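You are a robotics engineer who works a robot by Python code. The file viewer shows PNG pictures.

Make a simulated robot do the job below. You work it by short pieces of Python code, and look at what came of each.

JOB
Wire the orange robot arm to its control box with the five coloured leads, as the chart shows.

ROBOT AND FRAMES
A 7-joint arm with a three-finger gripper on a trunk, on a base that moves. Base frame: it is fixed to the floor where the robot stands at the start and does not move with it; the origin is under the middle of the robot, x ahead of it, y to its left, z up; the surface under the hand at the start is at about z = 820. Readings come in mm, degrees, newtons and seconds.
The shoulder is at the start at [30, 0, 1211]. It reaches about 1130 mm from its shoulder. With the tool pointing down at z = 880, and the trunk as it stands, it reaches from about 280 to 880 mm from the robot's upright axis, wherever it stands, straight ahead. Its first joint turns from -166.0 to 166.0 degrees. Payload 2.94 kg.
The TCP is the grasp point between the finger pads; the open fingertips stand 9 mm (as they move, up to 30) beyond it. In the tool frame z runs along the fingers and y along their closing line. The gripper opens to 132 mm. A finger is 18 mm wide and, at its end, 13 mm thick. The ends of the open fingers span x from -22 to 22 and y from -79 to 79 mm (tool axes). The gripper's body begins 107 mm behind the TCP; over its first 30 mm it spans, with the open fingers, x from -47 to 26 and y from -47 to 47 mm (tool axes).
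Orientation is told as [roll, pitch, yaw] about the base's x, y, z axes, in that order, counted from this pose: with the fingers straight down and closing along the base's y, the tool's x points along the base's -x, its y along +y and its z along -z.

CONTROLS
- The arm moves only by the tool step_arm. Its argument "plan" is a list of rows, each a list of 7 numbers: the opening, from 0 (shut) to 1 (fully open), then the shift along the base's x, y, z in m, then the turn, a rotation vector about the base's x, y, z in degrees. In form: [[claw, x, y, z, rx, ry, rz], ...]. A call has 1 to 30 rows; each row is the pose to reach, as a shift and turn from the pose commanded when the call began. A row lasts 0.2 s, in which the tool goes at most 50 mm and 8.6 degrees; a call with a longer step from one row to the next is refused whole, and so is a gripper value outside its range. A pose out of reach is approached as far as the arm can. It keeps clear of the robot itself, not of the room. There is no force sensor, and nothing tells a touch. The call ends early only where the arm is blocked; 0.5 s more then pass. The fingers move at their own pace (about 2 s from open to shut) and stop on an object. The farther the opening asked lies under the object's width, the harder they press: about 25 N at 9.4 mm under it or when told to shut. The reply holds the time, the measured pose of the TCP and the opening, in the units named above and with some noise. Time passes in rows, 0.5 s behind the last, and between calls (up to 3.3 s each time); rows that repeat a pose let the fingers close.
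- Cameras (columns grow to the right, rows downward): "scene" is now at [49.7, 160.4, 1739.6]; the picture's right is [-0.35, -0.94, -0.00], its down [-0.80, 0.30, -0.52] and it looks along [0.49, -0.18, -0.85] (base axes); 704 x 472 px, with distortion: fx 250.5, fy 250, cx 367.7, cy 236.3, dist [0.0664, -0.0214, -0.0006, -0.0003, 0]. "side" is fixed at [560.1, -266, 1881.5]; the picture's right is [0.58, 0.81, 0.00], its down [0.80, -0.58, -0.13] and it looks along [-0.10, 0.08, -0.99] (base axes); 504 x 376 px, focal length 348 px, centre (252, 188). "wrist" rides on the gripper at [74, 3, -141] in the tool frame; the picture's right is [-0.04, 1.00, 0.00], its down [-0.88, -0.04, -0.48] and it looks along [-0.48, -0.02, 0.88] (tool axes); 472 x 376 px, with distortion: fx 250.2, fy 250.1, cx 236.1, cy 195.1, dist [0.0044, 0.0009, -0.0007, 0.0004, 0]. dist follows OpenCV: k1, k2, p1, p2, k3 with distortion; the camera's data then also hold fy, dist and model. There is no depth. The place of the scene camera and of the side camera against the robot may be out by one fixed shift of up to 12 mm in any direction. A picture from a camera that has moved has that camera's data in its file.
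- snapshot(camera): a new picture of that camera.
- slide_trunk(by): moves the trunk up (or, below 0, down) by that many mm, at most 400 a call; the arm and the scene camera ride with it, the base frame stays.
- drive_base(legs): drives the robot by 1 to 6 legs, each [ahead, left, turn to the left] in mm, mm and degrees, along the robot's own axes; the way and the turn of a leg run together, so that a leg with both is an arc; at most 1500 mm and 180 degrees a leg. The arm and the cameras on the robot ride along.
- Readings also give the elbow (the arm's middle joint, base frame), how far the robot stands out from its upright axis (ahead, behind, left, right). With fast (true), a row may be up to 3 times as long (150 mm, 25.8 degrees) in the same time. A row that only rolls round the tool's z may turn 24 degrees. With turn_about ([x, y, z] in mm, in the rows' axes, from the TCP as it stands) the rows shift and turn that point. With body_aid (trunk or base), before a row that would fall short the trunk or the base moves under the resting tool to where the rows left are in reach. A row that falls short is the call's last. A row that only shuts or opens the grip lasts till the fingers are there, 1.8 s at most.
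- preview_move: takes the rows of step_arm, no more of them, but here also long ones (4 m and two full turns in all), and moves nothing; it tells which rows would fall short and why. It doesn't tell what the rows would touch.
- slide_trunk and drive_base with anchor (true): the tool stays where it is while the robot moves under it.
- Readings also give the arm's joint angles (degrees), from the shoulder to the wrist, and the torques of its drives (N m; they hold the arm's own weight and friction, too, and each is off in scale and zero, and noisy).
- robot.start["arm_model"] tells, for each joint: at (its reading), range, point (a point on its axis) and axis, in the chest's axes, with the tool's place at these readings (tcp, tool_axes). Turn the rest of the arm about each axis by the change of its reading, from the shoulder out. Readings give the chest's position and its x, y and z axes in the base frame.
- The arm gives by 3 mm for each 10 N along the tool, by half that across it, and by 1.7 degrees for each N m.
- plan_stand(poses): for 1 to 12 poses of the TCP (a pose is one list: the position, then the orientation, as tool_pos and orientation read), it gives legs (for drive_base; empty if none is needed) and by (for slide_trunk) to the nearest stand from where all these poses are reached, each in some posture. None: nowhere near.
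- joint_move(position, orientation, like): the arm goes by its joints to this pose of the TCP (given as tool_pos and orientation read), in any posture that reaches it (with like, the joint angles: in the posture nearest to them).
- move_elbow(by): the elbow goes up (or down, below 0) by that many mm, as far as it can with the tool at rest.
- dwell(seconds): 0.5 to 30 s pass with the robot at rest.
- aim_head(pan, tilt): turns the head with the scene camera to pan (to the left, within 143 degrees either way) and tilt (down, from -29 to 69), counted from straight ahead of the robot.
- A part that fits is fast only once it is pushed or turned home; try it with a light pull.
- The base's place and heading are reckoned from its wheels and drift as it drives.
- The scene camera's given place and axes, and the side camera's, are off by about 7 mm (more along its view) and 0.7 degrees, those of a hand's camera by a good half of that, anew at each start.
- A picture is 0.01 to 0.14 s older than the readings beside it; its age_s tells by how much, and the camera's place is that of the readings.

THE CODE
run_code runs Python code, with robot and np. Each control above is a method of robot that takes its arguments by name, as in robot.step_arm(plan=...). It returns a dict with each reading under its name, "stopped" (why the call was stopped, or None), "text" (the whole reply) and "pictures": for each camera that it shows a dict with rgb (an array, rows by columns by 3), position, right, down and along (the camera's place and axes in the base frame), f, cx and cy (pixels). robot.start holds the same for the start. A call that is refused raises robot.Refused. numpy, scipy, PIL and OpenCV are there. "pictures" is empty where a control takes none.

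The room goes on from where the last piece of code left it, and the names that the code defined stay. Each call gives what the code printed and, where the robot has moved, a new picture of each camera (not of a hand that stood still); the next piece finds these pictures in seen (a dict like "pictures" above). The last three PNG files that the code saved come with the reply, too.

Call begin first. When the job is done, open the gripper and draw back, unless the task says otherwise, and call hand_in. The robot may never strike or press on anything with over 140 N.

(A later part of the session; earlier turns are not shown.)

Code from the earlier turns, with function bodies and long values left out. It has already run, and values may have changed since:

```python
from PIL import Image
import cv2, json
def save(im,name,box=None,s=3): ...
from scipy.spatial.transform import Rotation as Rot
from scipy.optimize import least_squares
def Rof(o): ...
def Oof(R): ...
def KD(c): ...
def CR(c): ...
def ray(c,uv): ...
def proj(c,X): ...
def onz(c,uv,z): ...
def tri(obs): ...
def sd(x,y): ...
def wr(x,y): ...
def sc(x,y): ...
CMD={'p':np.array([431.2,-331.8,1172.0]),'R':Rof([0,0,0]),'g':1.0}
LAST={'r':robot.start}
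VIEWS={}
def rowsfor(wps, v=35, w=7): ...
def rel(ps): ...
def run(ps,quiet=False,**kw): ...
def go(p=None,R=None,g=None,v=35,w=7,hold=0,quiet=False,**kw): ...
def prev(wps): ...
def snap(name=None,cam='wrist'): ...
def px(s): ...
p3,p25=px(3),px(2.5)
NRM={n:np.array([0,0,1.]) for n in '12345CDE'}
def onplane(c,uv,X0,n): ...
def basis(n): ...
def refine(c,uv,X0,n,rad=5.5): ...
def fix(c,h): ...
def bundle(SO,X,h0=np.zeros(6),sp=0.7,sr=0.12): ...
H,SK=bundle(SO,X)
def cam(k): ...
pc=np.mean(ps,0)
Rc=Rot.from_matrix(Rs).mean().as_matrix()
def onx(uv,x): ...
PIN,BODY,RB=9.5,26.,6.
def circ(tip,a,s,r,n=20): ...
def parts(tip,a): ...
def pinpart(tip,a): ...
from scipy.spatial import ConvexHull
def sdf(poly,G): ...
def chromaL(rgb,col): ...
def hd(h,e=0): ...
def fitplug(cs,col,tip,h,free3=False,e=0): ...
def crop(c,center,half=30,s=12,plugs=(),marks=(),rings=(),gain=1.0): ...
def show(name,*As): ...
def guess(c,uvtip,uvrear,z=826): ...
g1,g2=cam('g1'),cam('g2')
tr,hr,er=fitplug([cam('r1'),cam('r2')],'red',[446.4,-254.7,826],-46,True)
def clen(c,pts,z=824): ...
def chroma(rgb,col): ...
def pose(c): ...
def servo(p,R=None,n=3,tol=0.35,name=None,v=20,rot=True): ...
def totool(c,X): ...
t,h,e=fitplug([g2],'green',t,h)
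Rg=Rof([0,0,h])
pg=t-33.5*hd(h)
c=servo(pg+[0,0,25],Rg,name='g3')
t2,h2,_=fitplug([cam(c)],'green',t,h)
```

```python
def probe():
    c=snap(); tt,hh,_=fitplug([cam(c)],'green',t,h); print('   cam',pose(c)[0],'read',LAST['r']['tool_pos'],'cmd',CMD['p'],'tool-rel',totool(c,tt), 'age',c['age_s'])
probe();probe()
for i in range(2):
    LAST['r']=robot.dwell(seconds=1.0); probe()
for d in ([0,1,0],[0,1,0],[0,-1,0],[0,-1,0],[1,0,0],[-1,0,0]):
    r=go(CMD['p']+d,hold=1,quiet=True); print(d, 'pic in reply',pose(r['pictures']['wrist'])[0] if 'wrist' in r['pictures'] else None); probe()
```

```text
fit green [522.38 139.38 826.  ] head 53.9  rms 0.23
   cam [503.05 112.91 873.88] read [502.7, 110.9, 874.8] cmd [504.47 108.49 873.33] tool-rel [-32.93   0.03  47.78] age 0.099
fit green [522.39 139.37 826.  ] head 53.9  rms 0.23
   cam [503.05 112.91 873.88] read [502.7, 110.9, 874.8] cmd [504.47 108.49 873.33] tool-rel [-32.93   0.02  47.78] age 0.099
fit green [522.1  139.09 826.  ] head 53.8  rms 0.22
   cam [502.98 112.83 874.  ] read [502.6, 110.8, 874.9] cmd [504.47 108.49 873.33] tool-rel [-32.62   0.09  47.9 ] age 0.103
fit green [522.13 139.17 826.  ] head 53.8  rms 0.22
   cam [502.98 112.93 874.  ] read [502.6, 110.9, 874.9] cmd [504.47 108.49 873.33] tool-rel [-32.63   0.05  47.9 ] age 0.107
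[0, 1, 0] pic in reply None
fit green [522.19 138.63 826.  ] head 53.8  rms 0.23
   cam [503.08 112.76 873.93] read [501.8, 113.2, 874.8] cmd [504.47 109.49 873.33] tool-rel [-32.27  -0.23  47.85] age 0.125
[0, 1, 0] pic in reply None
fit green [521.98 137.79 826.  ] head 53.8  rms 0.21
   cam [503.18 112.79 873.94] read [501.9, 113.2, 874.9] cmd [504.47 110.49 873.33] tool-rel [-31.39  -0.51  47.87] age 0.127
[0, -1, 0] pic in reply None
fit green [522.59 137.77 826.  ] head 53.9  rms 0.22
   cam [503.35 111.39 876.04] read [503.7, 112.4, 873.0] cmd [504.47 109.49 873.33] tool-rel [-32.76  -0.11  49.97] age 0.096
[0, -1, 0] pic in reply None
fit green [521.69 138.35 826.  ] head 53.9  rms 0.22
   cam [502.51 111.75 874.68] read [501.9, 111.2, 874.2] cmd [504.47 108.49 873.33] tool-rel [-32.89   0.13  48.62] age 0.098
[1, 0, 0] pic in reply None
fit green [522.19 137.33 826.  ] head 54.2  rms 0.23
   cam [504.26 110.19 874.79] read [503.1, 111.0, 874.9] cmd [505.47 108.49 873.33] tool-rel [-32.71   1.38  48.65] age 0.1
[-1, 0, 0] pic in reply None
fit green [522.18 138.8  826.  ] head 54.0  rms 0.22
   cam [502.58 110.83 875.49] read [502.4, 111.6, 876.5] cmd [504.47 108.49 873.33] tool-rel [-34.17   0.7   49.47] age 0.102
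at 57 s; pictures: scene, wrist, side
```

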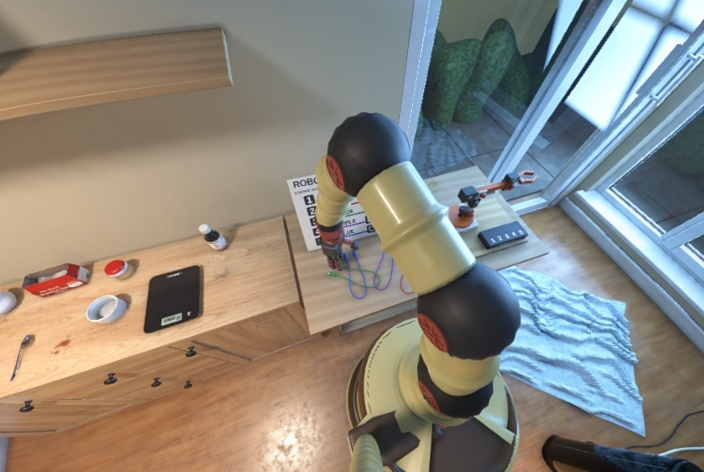

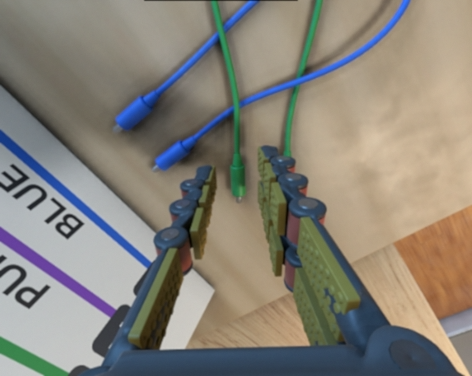

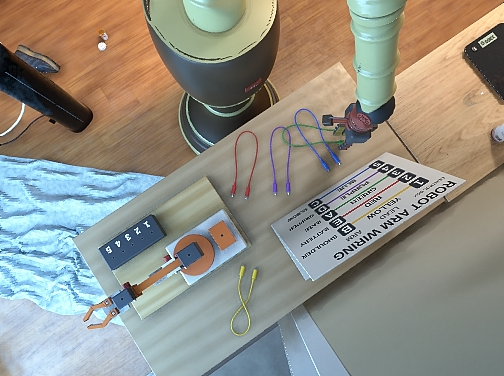

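```python
SAMP=[]; MV={'n':0,'s':-1}
_run=run
def run(ps,quiet=False,**kw):
    r=_run(ps,quiet,**kw); MV['n']+=1
    SAMP.append((CMD['p'].copy(),CMD['R'].copy(),np.array(r['tool_pos']),Rof(r['orientation']),MV['n'])); return r
_snap=snap
def est():
    W=[];O=[];A=[]
    for cp,cR,p,R,n in SAMP[-40:]:
        d=np.linalg.norm(cp-CMD['p']); a=np.linalg.norm(Rot.from_matrix(cR@CMD['R'].T).as_rotvec(degrees=True))
        W.append(np.exp(-d/30-a/6-(MV['n']-n)/8)+1e-12); O.append(p-cp); A.append(Rot.from_matrix(R@cR.T).as_rotvec())
    W=np.array(W)/np.sum(W)
    return CMD['p']+W@np.array(O),Rot.from_rotvec(W@np.array(A)).as_matrix()@CMD['R']
def camat(c,p,R):
    d=dict(c); d['position']=p+R@pc; d['right'],d['down'],d['along']=(R@Rc).T; d['P']=p; d['Rt']=R; return d
def look(name=None):
    c=_snap(name)
    if MV['s']!=MV['n']:
        p,R=pose(c); SAMP.append((CMD['p'].copy(),CMD['R'].copy(),p,R,MV['n'])); MV['s']=MV['n']
    d=camat(c,*est())
    if name: EV[name]=d
    return d
EV={}
def to(p,R=None,**kw):
    # go to a true pose, with the present offset estimate
    q,Q=est(); R=CMD['R'] if R is None else (Rof(R) if np.shape(R)==(3,) else R)
    kw.setdefault('hold',1); kw.setdefault('quiet',True)
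    return go(np.array(p,float)-(q-CMD['p']),R,**kw)
def jig(n=2):
    p=CMD['p'].copy()
    for i in range(n):
        go(p+[0,0,.3*(1-(n-1-i==0))],hold=1,quiet=True); look()
def intool(c,X): return c['Rt'].T@(np.array(X)-c['P'])
jig(2); c=look(); t,h,_=fitplug([c],'green',t,h); print(c['P'],intool(c,t))
pg=t-33.5*hd(h); pg[2]=852
to(pg,[0,0,h],v=10); look(); jig(1); c=look('g4'); t,h,_=fitplug([c],'green',t,h); print(c['P'],intool(c,t),LAST['r']['joint torques'])
show('a.png',crop(c,proj(c,t-20*hd(h)),half=45,s=10,plugs=[(t,hd(h))]))
```

```text
fit green [522.31 139.24 826.  ] head 53.9  rms 0.22
[502.5  111.56 875.97] [-34.14   0.29  49.89]
fit green [522.13 138.5  826.  ] head 54.4  rms 0.20
[501.14 111.5  851.13] [-34.25  -1.09  25.04] [-0.39, -27.35, -21.3, -7.62, 0.16, 0.29, -0.24]
at 60 s; pictures: scene, wrist, side, a.png
```

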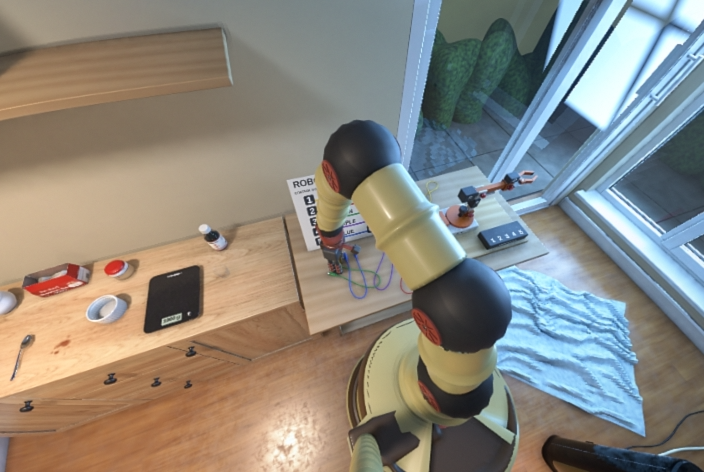

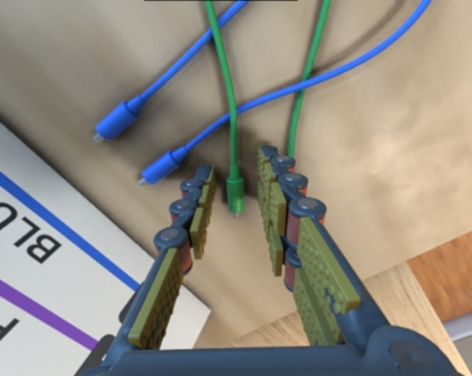

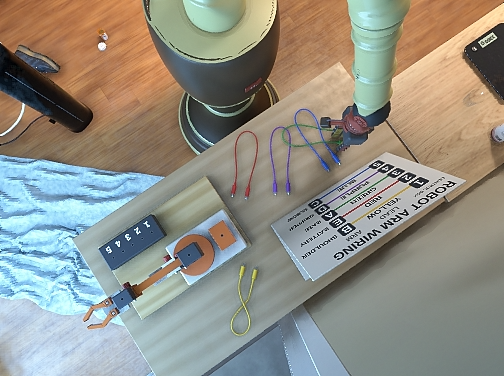

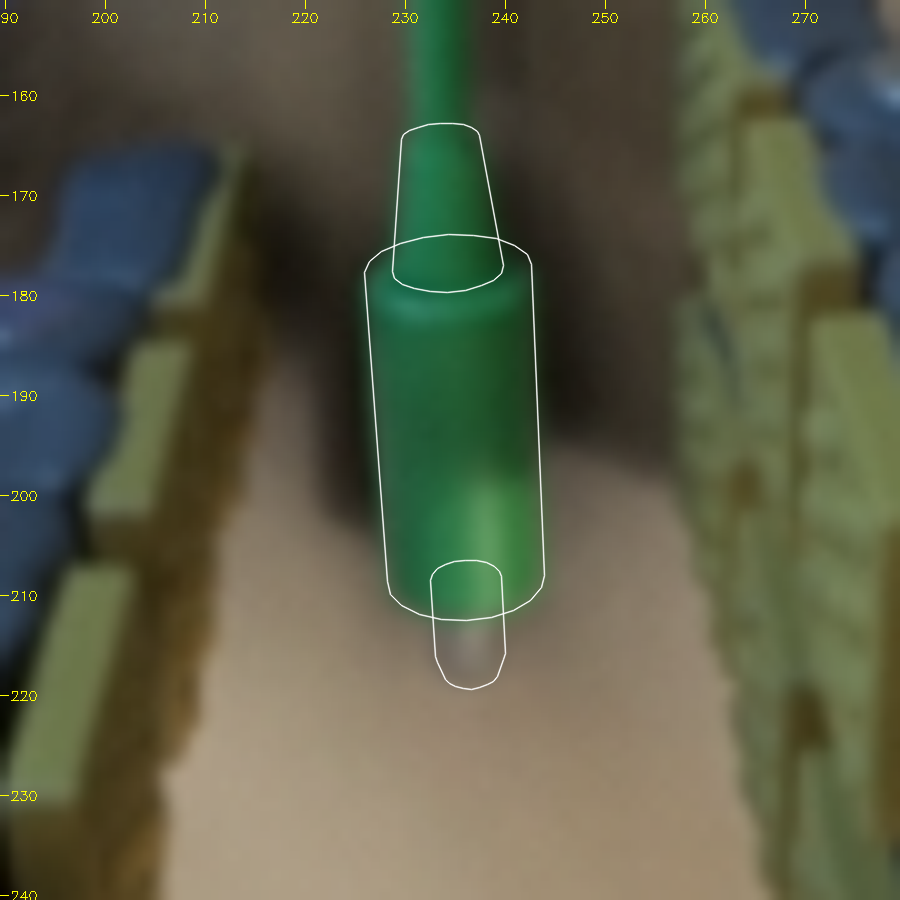

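```python
def gpose(t,h,xt=-33.5,zt=23.5):
    R=Rof([0,0,h]); return t-R@np.array([xt,0.6,zt]),R
pg,Rg=gpose(t,h); to(pg,Rg,v=5); look(); jig(1); c=look('g5'); t,h,_=fitplug([c],'green',t,h); print(c['P'],intool(c,t),LAST['r']['joint torques'])
go(g=0.12,hold=1); c2=look('g6'); print(LAST['r']['joint torques'])
go(g=0.0,hold=3); c3=look('g7'); print(LAST['r']['joint torques'],c3['P'])
show('a.png',*[crop(k,(236,190),half=45,s=6,plugs=[(t,hd(h))]) for k in (c,c2,c3)])
```

```text
fit green [521.72 138.23 826.  ] head 54.1  rms 0.21
[503.35 111.02 849.83] [-32.9    0.87  23.72] [-0.61, -27.08, -21.22, -7.26, 0.05, 0.36, -0.21]
t 61.9 pos [504.3, 111.4, 849.6] ori [0.1, 0.2, 54.4] gap 16.2 err [-2.25  2.9   1.86] [-0.1   0.2  -0.04] J [-13.1, 20.1, 42.8, 96.0, 0.1, 20.9, -41.4]
[-0.83, -27.43, -20.98, -6.84, 0.15, 0.22, -0.22]
t 63.5 pos [503.9, 111.7, 849.9] ori [0.1, 0.3, 54.4] gap 11.6 err [-2.65  3.2   2.16] [-0.19  0.26 -0.04] J [-13.2, 20.1, 42.8, 96.0, 0.0, 21.0, -41.3]
[0.1, -27.63, -20.85, -7.29, 0.13, 0.33, -0.19] [503.45 111.13 849.73]
at 64 s; pictures: scene, wrist, side, a.png
```

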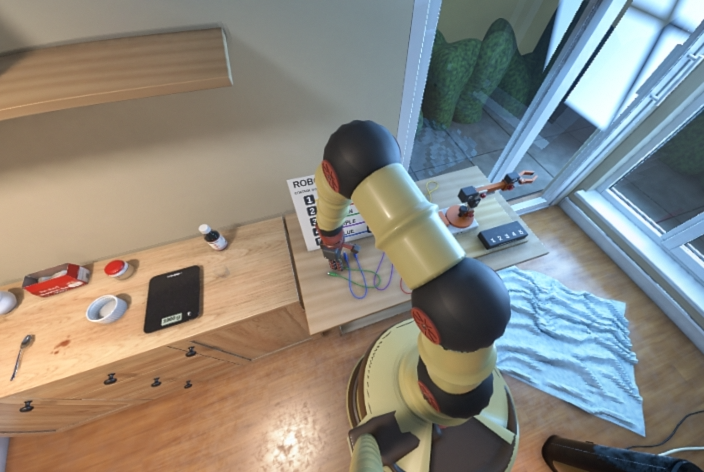

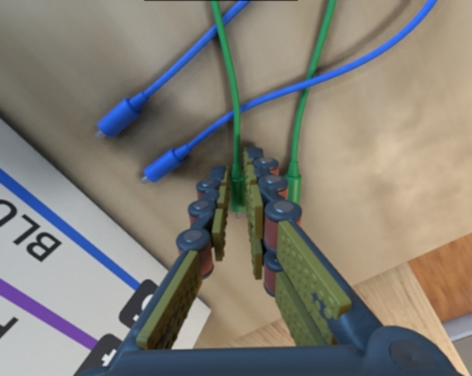

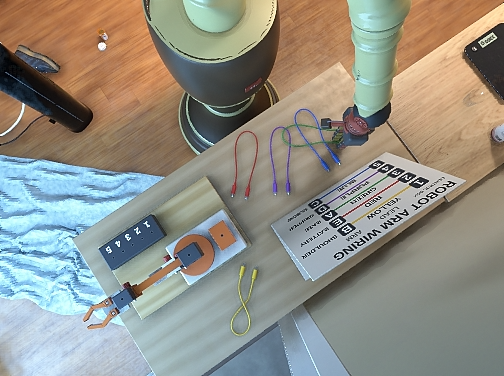

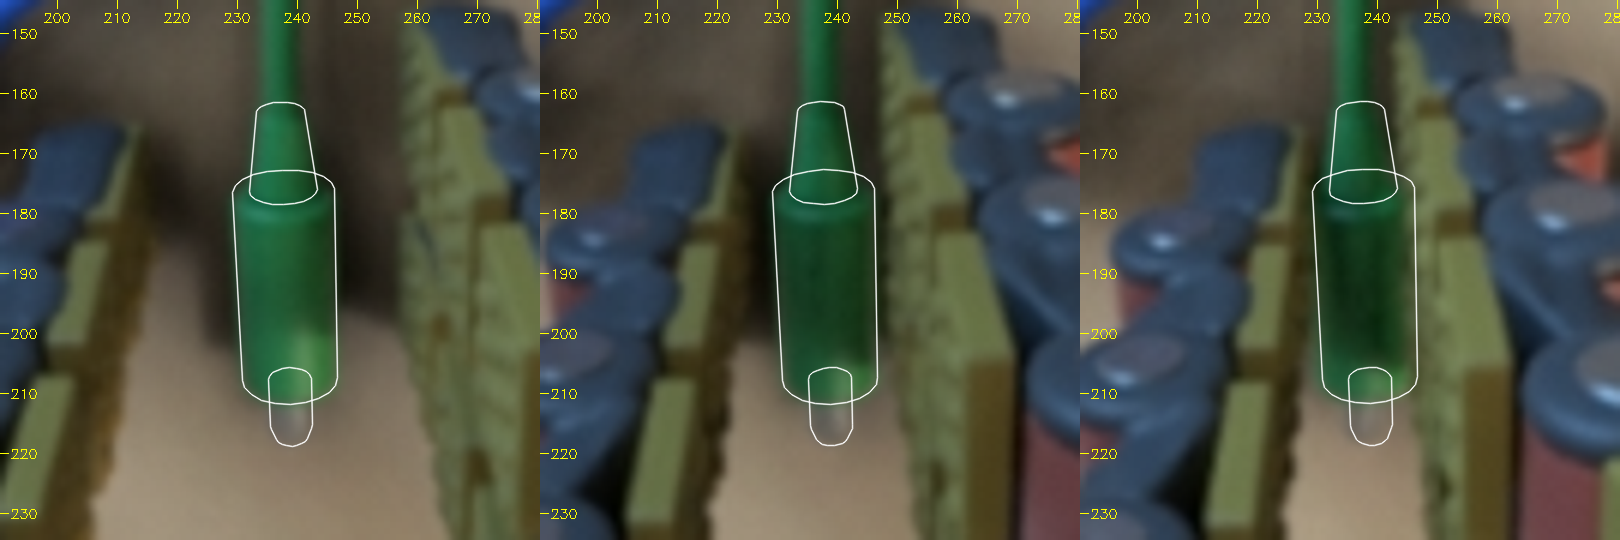

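```python
HELD=dict(tip=np.array([-33.0,0.1,23.7]),a=np.array([-1.,0,0]),col='green')
def heldcrop(c,half=45,s=8,**kw):
    tip=c['P']+c['Rt']@HELD['tip']; a=c['Rt']@HELD['a']; return crop(c,(236,200),half=half,s=s,plugs=[(tip,a)],**kw)
go(CMD['p']+[0,0,50],v=12); c1=look()
go([470,20,960],[0,0,0],v=20); 
go([420,-120,950],[0,0,-70],v=20); c2=look()
show('a.png',heldcrop(c1),heldcrop(c2))
s=robot.snapshot(camera='side')['pictures']['side']; save(s,'b.png',(180,80,400,240),5)
```

```text
t 65.0 pos [505.0, 110.7, 898.7] ori [0.1, 0.3, 54.4] gap 11.6 err [-1.55  2.2   0.96] [-0.19  0.26 -0.04] J [-13.1, 15.1, 40.5, 98.6, 0.0, 25.8, -41.4]
t 67.1 pos [469.3, 21.1, 962.3] ori [-0.2, 0.1, 0.0] gap 11.6 err [-0.7  1.1  2.3] [-0.2  0.1  0. ] J [-2.7, 4.1, 39.2, 107.8, -0.3, 28.7, 3.0]
t 70.1 pos [418.9, -116.0, 951.9] ori [-0.3, 0.0, -69.7] gap 11.6 err [-1.1  4.   1.9] [-0.1   0.28  0.3 ] J [16.8, 1.4, 41.0, 111.9, -0.3, 25.7, 53.3]
at 70 s; pictures: scene, wrist, side, a.png, b.png
```

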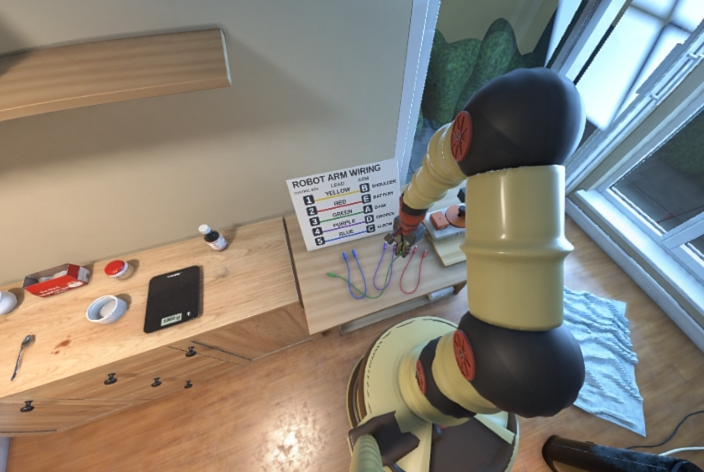

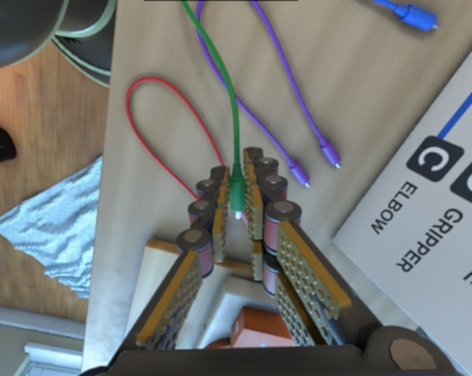

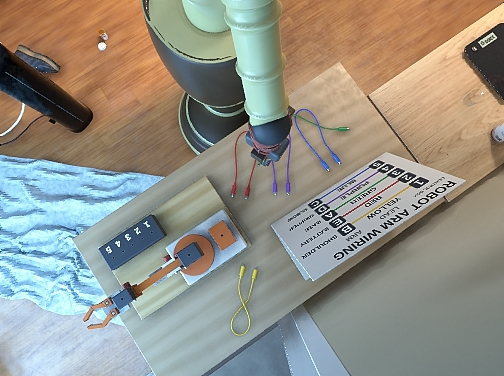

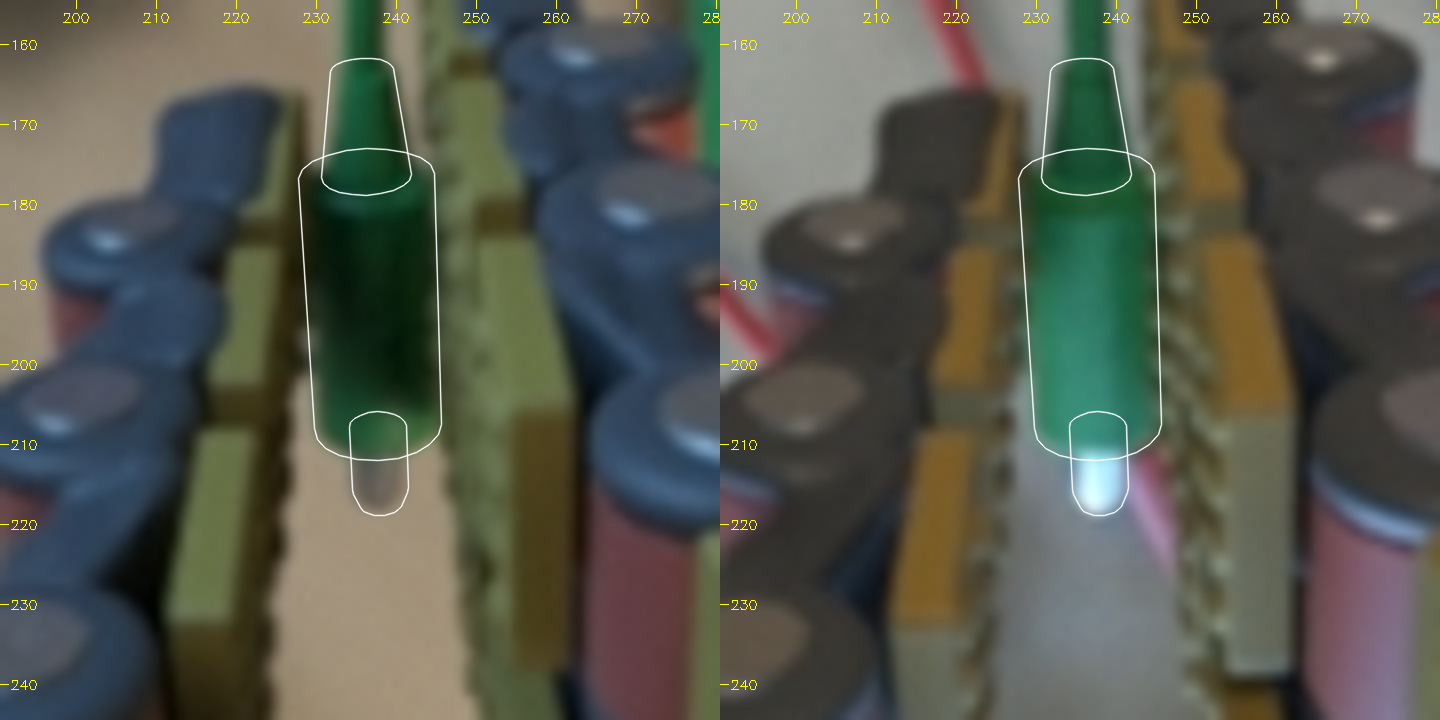

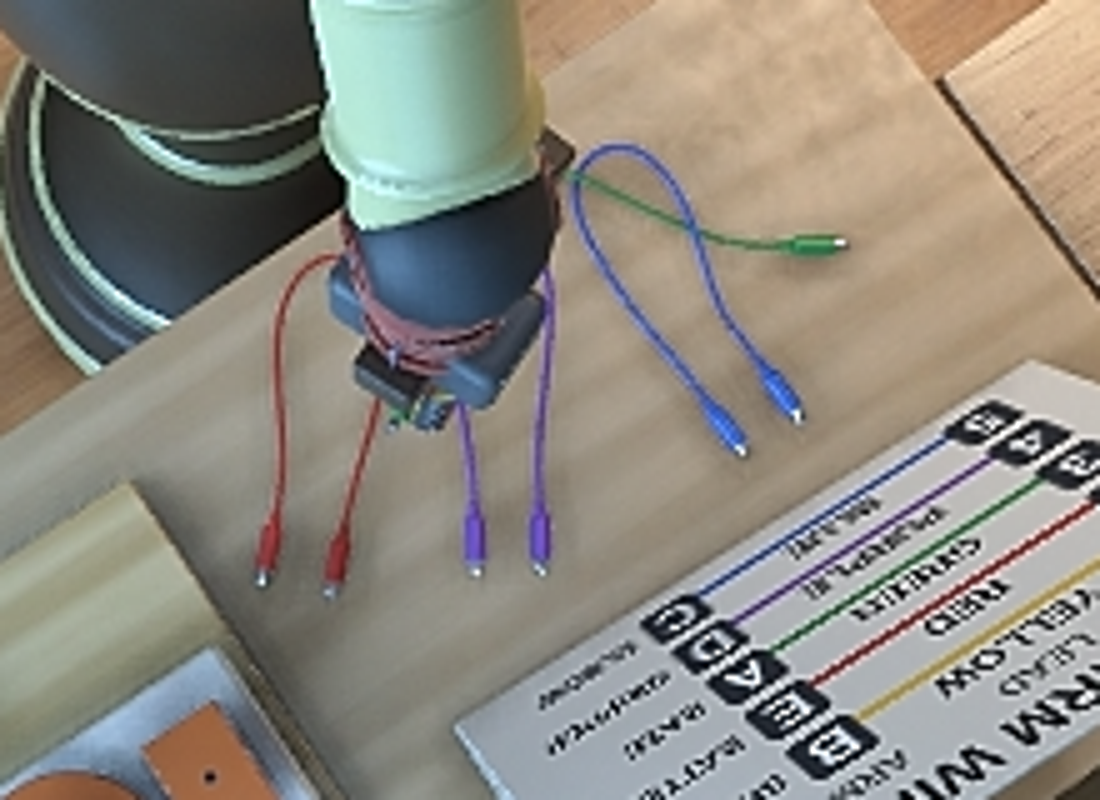

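```python
def side(name=None,box=(60,70,400,330),s=4):
    c=robot.snapshot(camera='side')['pictures']['side']
    if name: save(c,name,box,s)
    return c
go([410,-230,950],[0,0,-90],v=12); side('a.png',(160,80,400,260),4)
go([400,-320,960],[0,0,-90],v=12); side('b.png',(160,80,400,260),4)
```

```text
t 73.2 pos [410.2, -228.7, 953.1] ori [-0.1, 0.0, -90.1] gap 11.6 err [0.2 1.3 3.1] [ 0.   0.1 -0.1] J [31.3, 5.3, 39.7, 106.9, 0.1, 28.0, 58.6]
t 75.7 pos [398.1, -318.3, 961.5] ori [-0.1, 0.1, -90.1] gap 11.6 err [-1.9  1.7  1.5] [ 0.1  0.1 -0.1] J [41.0, 9.2, 37.4, 101.2, 0.1, 32.1, 48.9]
at 76 s; pictures: scene, wrist, side, a.png, b.png
```

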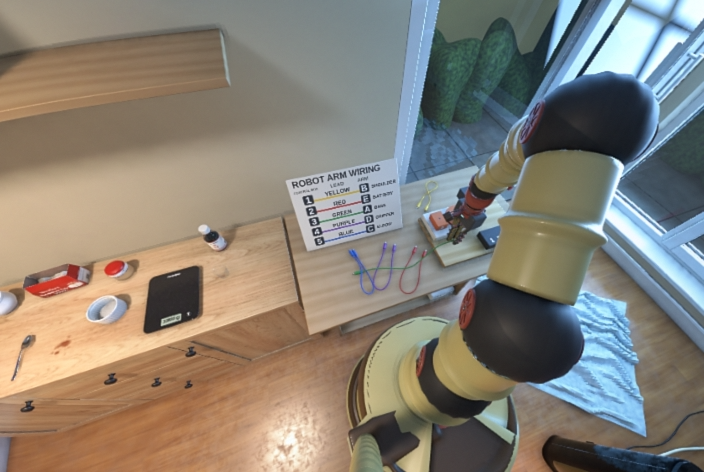

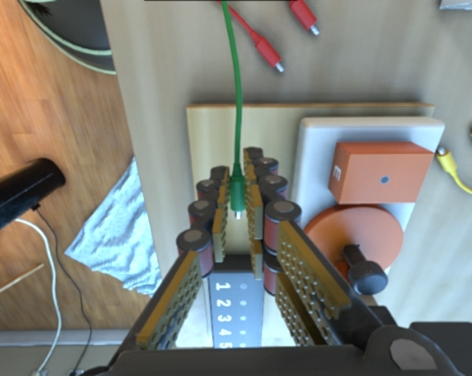

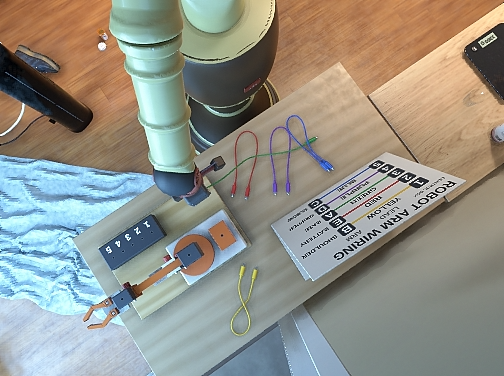

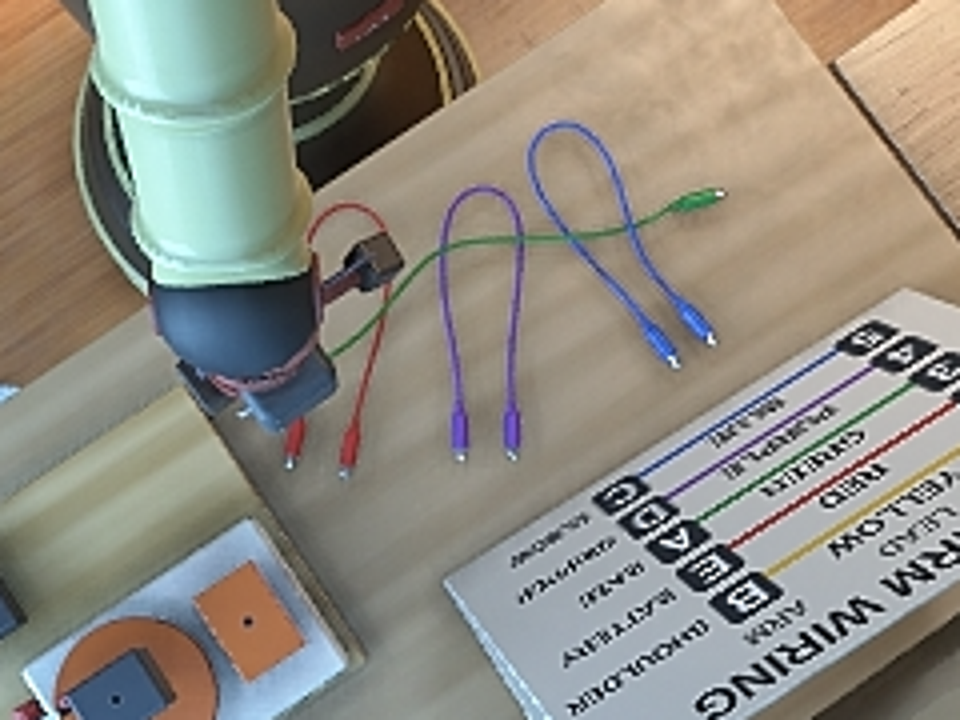

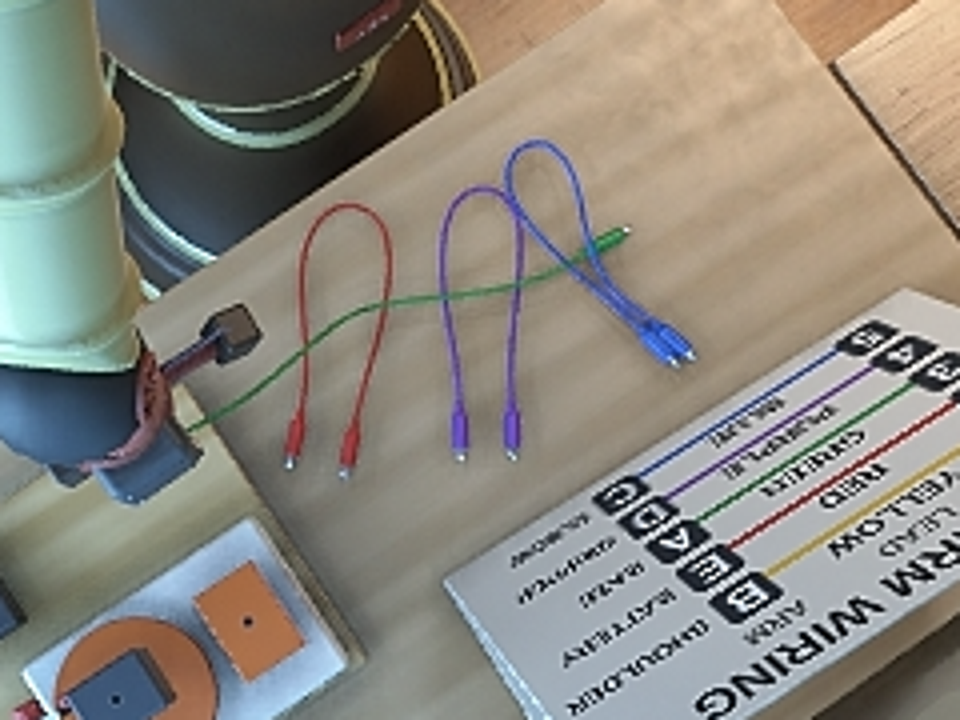

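```python
go([410,-230,1100],[0,0,-90],v=15); side('a.png',(160,80,400,260),4)
go([420,-160,1200],[0,0,-90],v=12); side('b.png',(160,80,400,260),4)
save(robot.snapshot(camera='scene')['pictures']['scene'],'c.png',(300,170,480,320),6)
```

```text
t 78.6 pos [409.7, -227.8, 1102.2] ori [-0.1, 0.0, -90.1] gap 11.6 err [-0.3  2.2  2.2] [ 0.   0.1 -0.1] J [31.2, -5.5, 30.3, 108.4, 0.1, 46.7, 58.8]
t 81.9 pos [417.9, -156.5, 1200.4] ori [-0.1, 0.0, -90.1] gap 11.6 err [-2.1  3.5  0.4] [ 0.   0.1 -0.1] J [22.2, -12.3, 24.1, 108.7, 0.1, 59.4, 67.7]
at 82 s; pictures: scene, wrist, side, a.png, b.png, c.png
```

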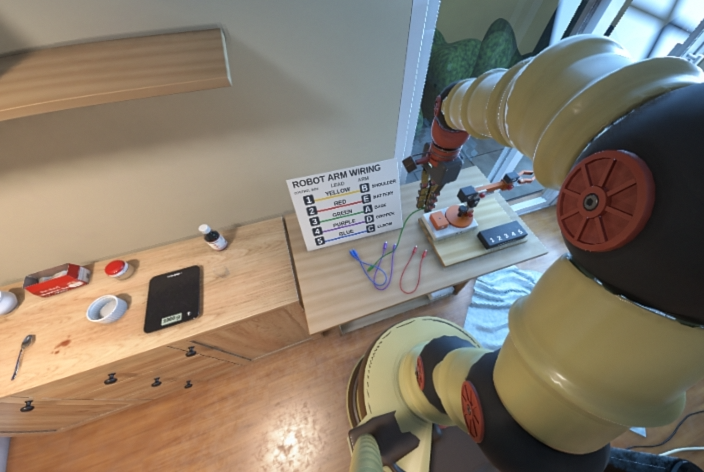

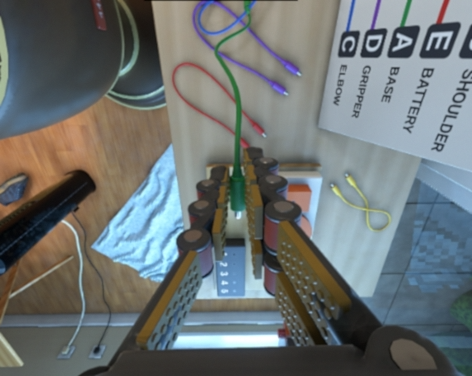

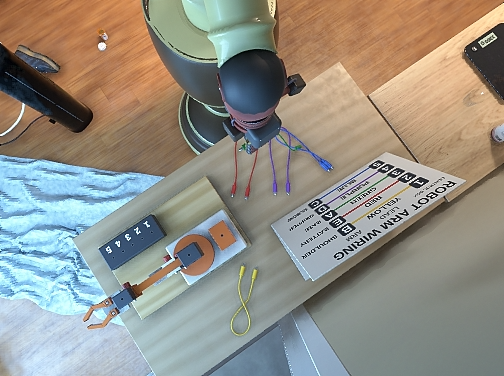

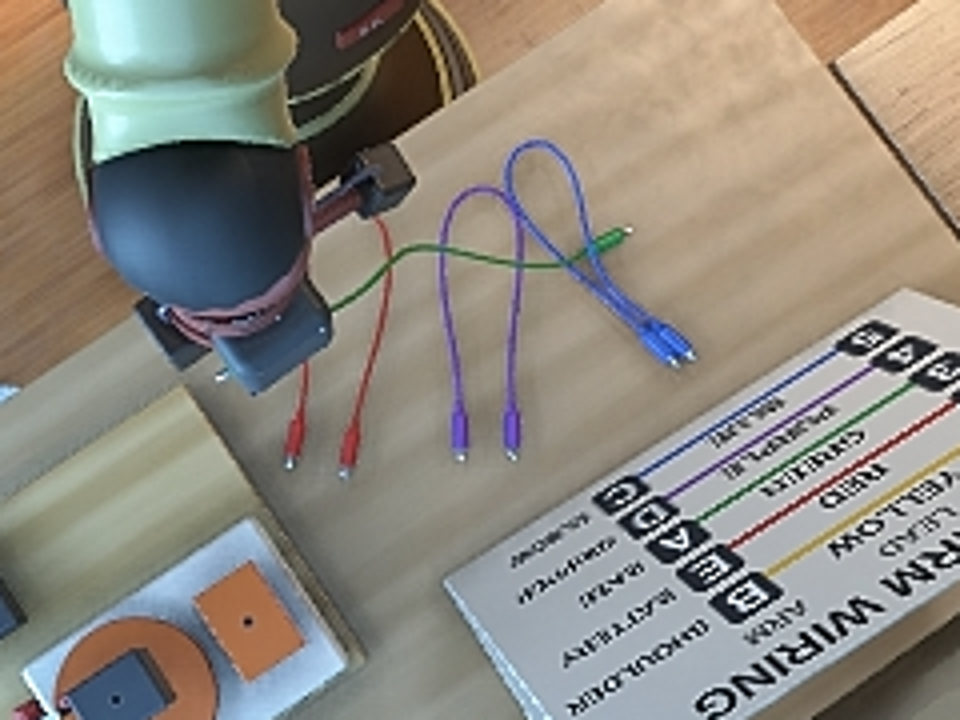

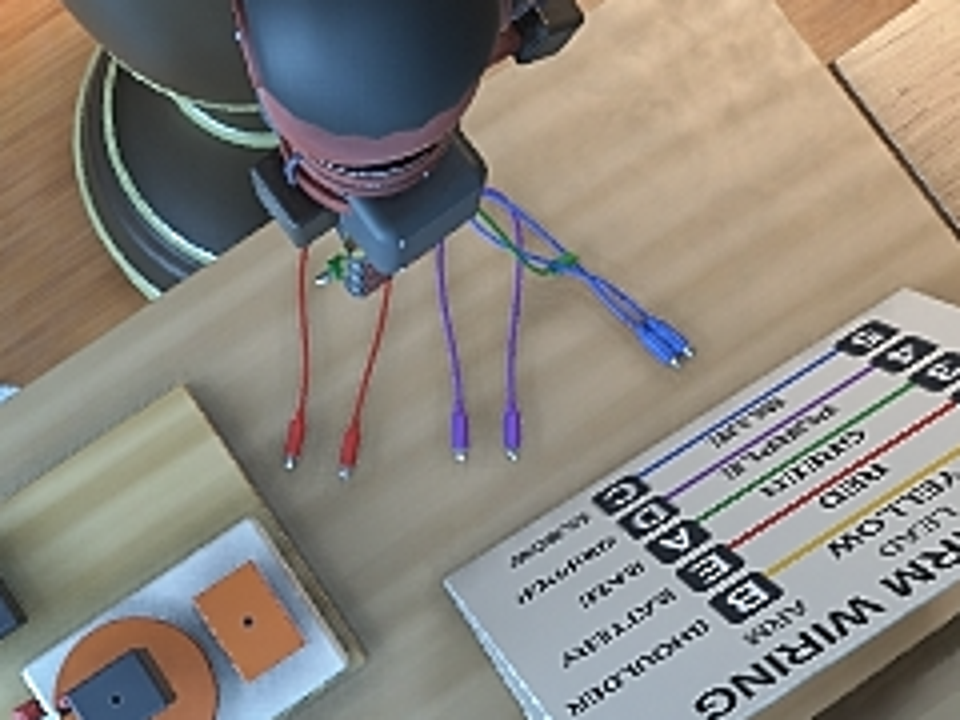

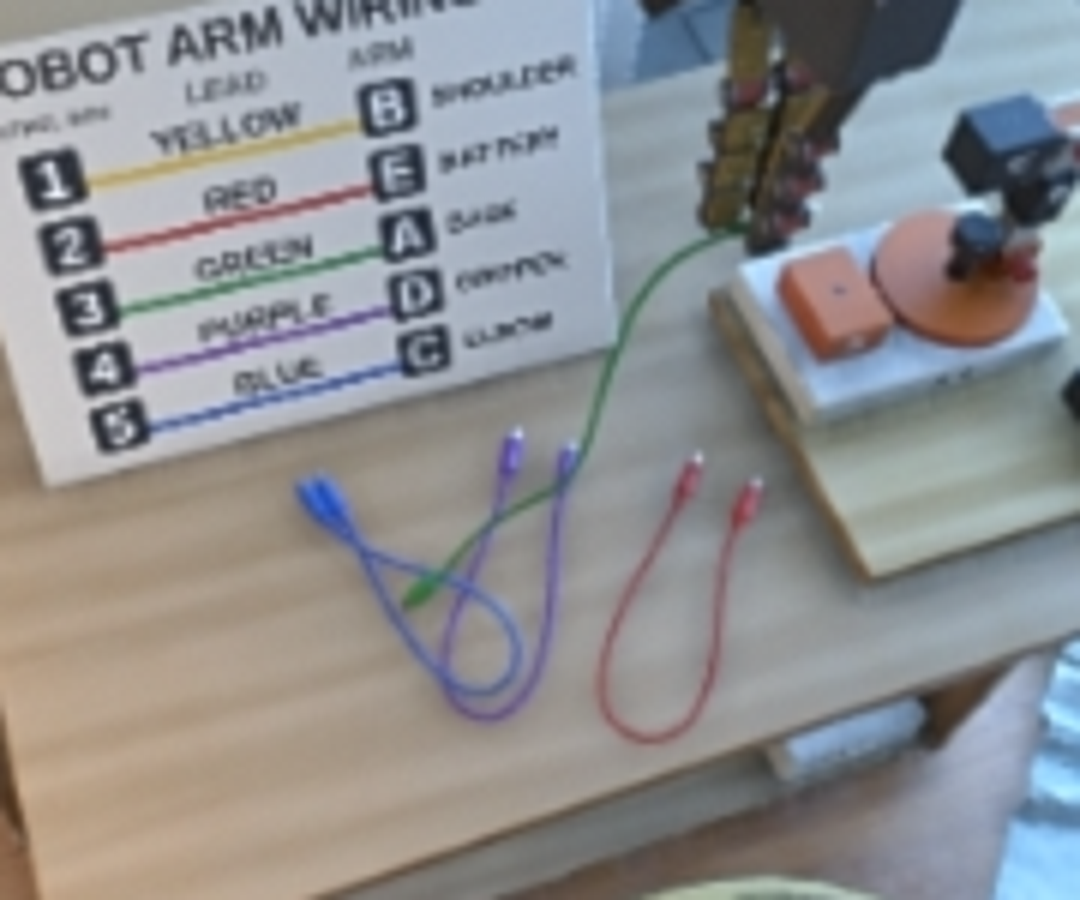

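```python
def scene(name,box=(300,170,480,320),s=6):
    c=robot.snapshot(camera='scene')['pictures']['scene']; save(c,name,box,s); return c
go([425,-90,1240],v=10); scene('a.png',(300,150,480,320),5)
go([425,-70,1300],v=8,hold=3); scene('b.png',(300,150,480,320),5)
```

```text
t 85.0 pos [424.1, -88.5, 1242.1] ori [-0.1, 0.0, -90.1] gap 11.6 err [-0.9  1.5  2.1] [ 0.   0.1 -0.1] J [12.7, -15.0, 21.7, 108.5, 0.0, 64.8, 77.3]
t 87.6 pos [424.2, -68.0, 1302.5] ori [-0.1, 0.0, -90.1] gap 11.6 err [-0.8  2.   2.5] [ 0.   0.1 -0.1] J [9.9, -15.7, 17.9, 104.8, 0.0, 73.0, 80.1]
at 88 s; pictures: scene, wrist, side, a.png, b.png
```

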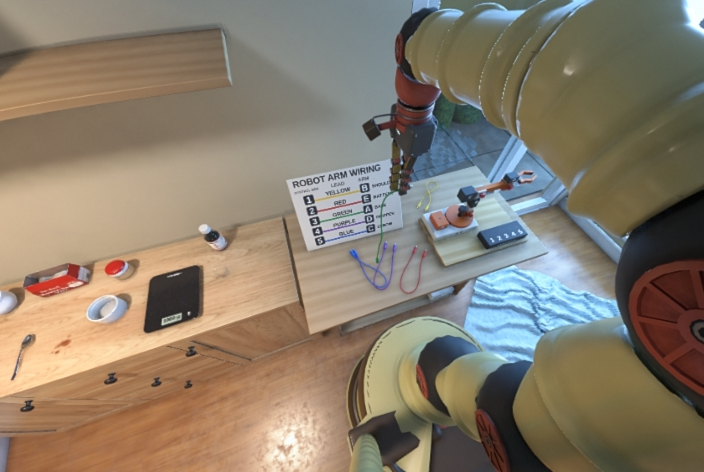

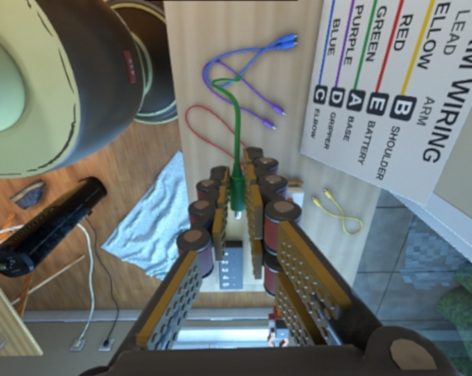

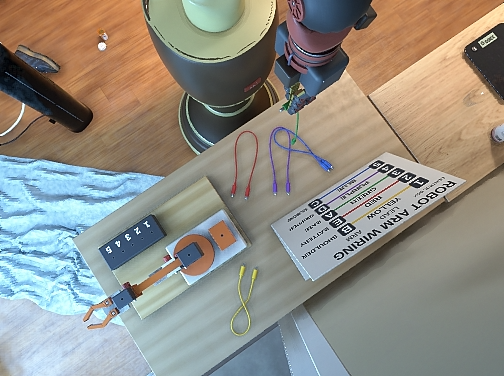

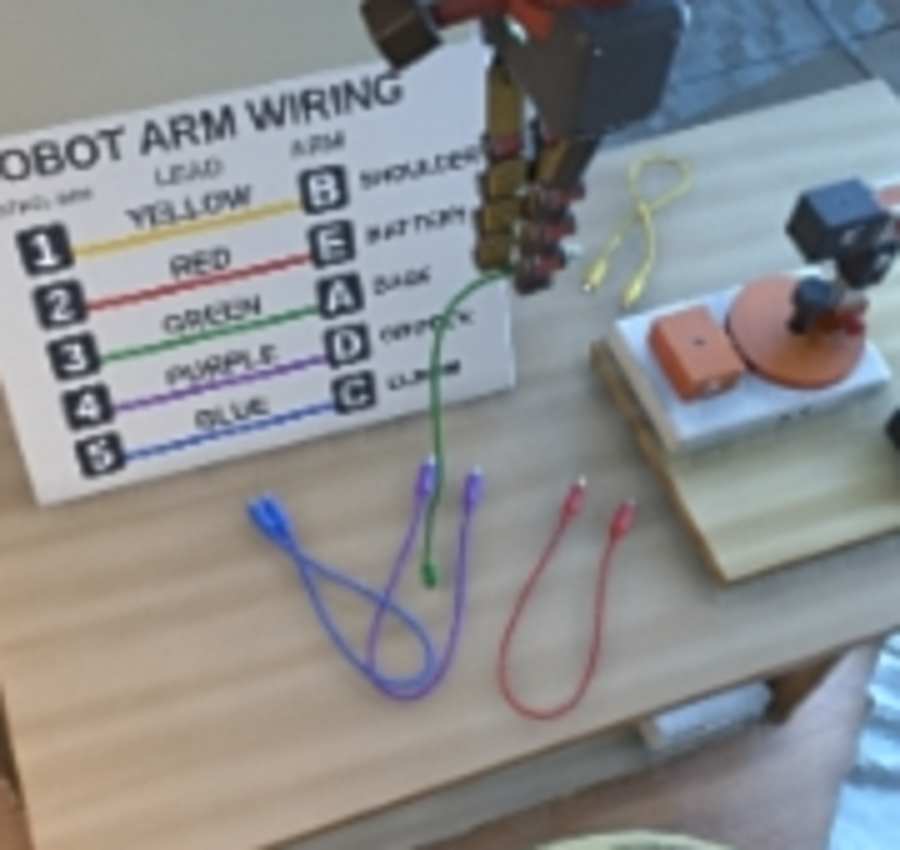

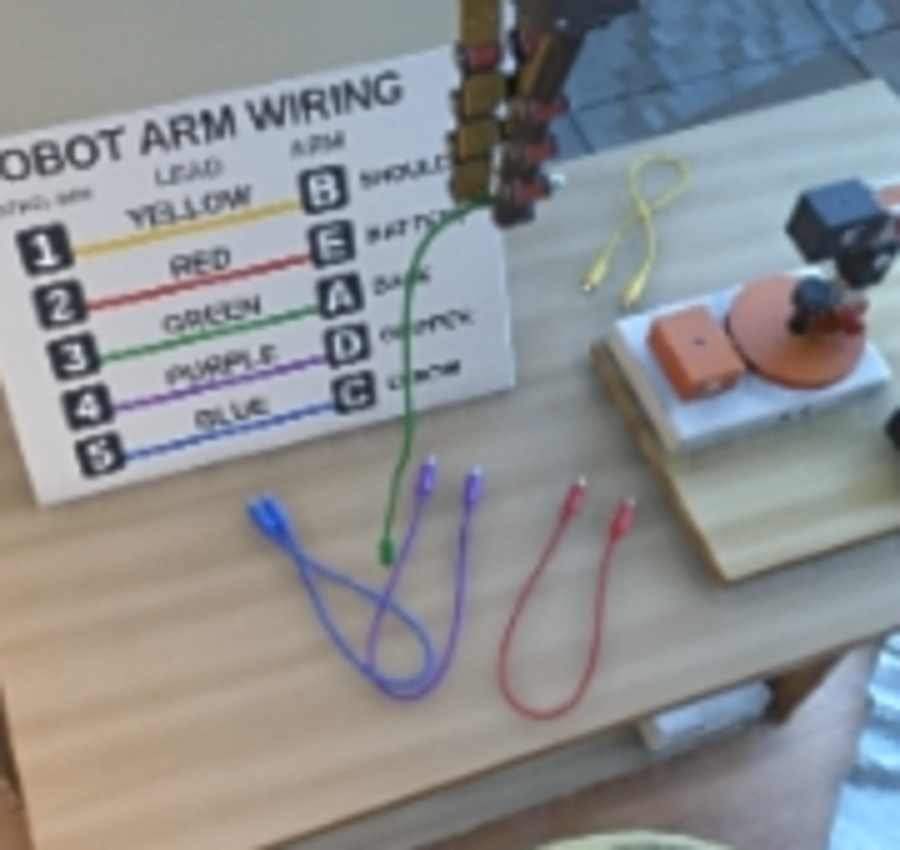

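```python
c=look(); sc_=robot.snapshot(camera='scene')['pictures']['scene']; sd_=side()
print(tri([(c,(238,80)),(sc_,(377,261))]),tri([(c,(238,80)),(sd_,(295,140))]))
def Rz_x(z,x):
    z=np.array(z,float);z/=np.linalg.norm(z);x=np.array(x,float);x=x-z*(x@z);x/=np.linalg.norm(x); return np.c_[x,np.cross(z,x),z]
def Rvert(head): return Rz_x(hd(head),[0,0,1])
Rb=Rvert(-2.15); print(Oof(Rb))
def inspose(n,R,gap): return SK[n]+NRM[n]*gap-R@HELD['tip']
pb=inspose('3',Rb,15); print(pb)
r=prev([([400,-390,1300],CMD['R']),([400,-470,1150],CMD['R']),([380,-560,1020],Rb),(pb,Rb),(pb-[0,0,25],Rb)])
```

```text
(array([432.45, -25.65, 868.42]), array([7.12, 7.12])) (array([427.94, -26.14, 970.89]), array([1.84, 1.84]))
solution.py:74: UserWarning: Gimbal lock detected. Setting third angle to zero since it is not possible to uniquely determine all angles.
[-177.85   90.      0.  ]
[ 373.   -563.09  921.17]
every row is in reach
at 90 s; pictures: scene, wrist, side
```

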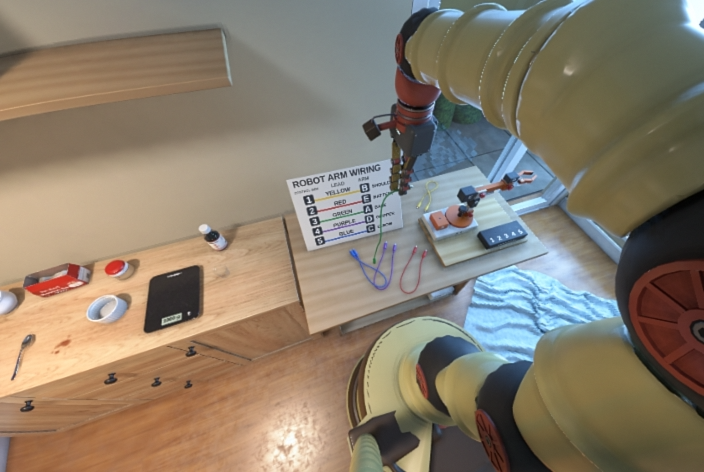

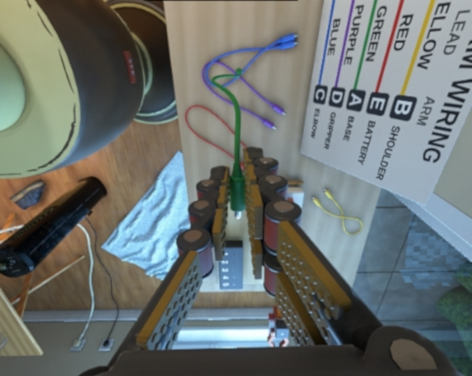

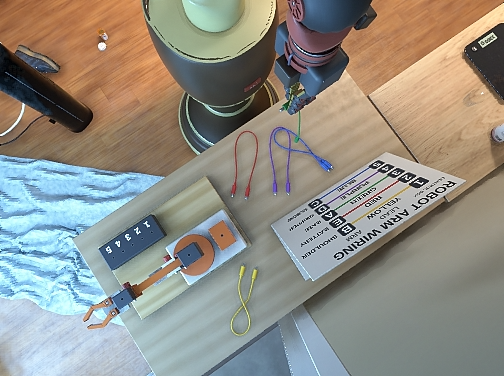

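```python
go([395,-365,1280],v=20,hold=6)
go([395,-385,1225],v=8); go([395,-460,1150],v=12); side('a.png',(60,130,300,330),4)
go([373,-563,1020],Rb,v=15,w=6,hold=2); side('b.png',(60,130,300,330),4); scene('c.png',(400,150,600,320),5)
```

```text
t 94.6 pos [392.0, -364.6, 1281.5] ori [-0.1, 0.0, -90.1] gap 11.6 err [-3.   0.4  1.5] [ 0.   0.1 -0.1] J [45.3, -0.6, 17.8, 91.0, 0.0, 71.7, 44.6]
t 96.6 pos [392.5, -382.2, 1227.1] ori [-0.1, 0.1, -90.1] gap 11.6 err [-2.5  2.8  2.1] [ 0.1  0.1 -0.1] J [46.7, 1.6, 20.6, 92.3, 0.1, 65.4, 43.3]
t 98.8 pos [393.8, -459.9, 1152.0] ori [-0.1, 0.1, -90.1] gap 11.6 err [-1.2  0.1  2. ] [ 0.1  0.1 -0.1] J [51.8, 11.4, 22.8, 86.5, 0.1, 59.2, 38.2]
t 103.9 pos [370.7, -560.7, 1021.9] ori [-7.6, 89.8, 170.3] gap 11.6 err [-2.3  2.3  1.9] [0.03 0.2  0.05] J [82.6, 39.4, 37.7, 82.6, 98.8, 86.6, 19.9]
at 104 s; pictures: scene, wrist, side, a.png, b.png, c.png
```

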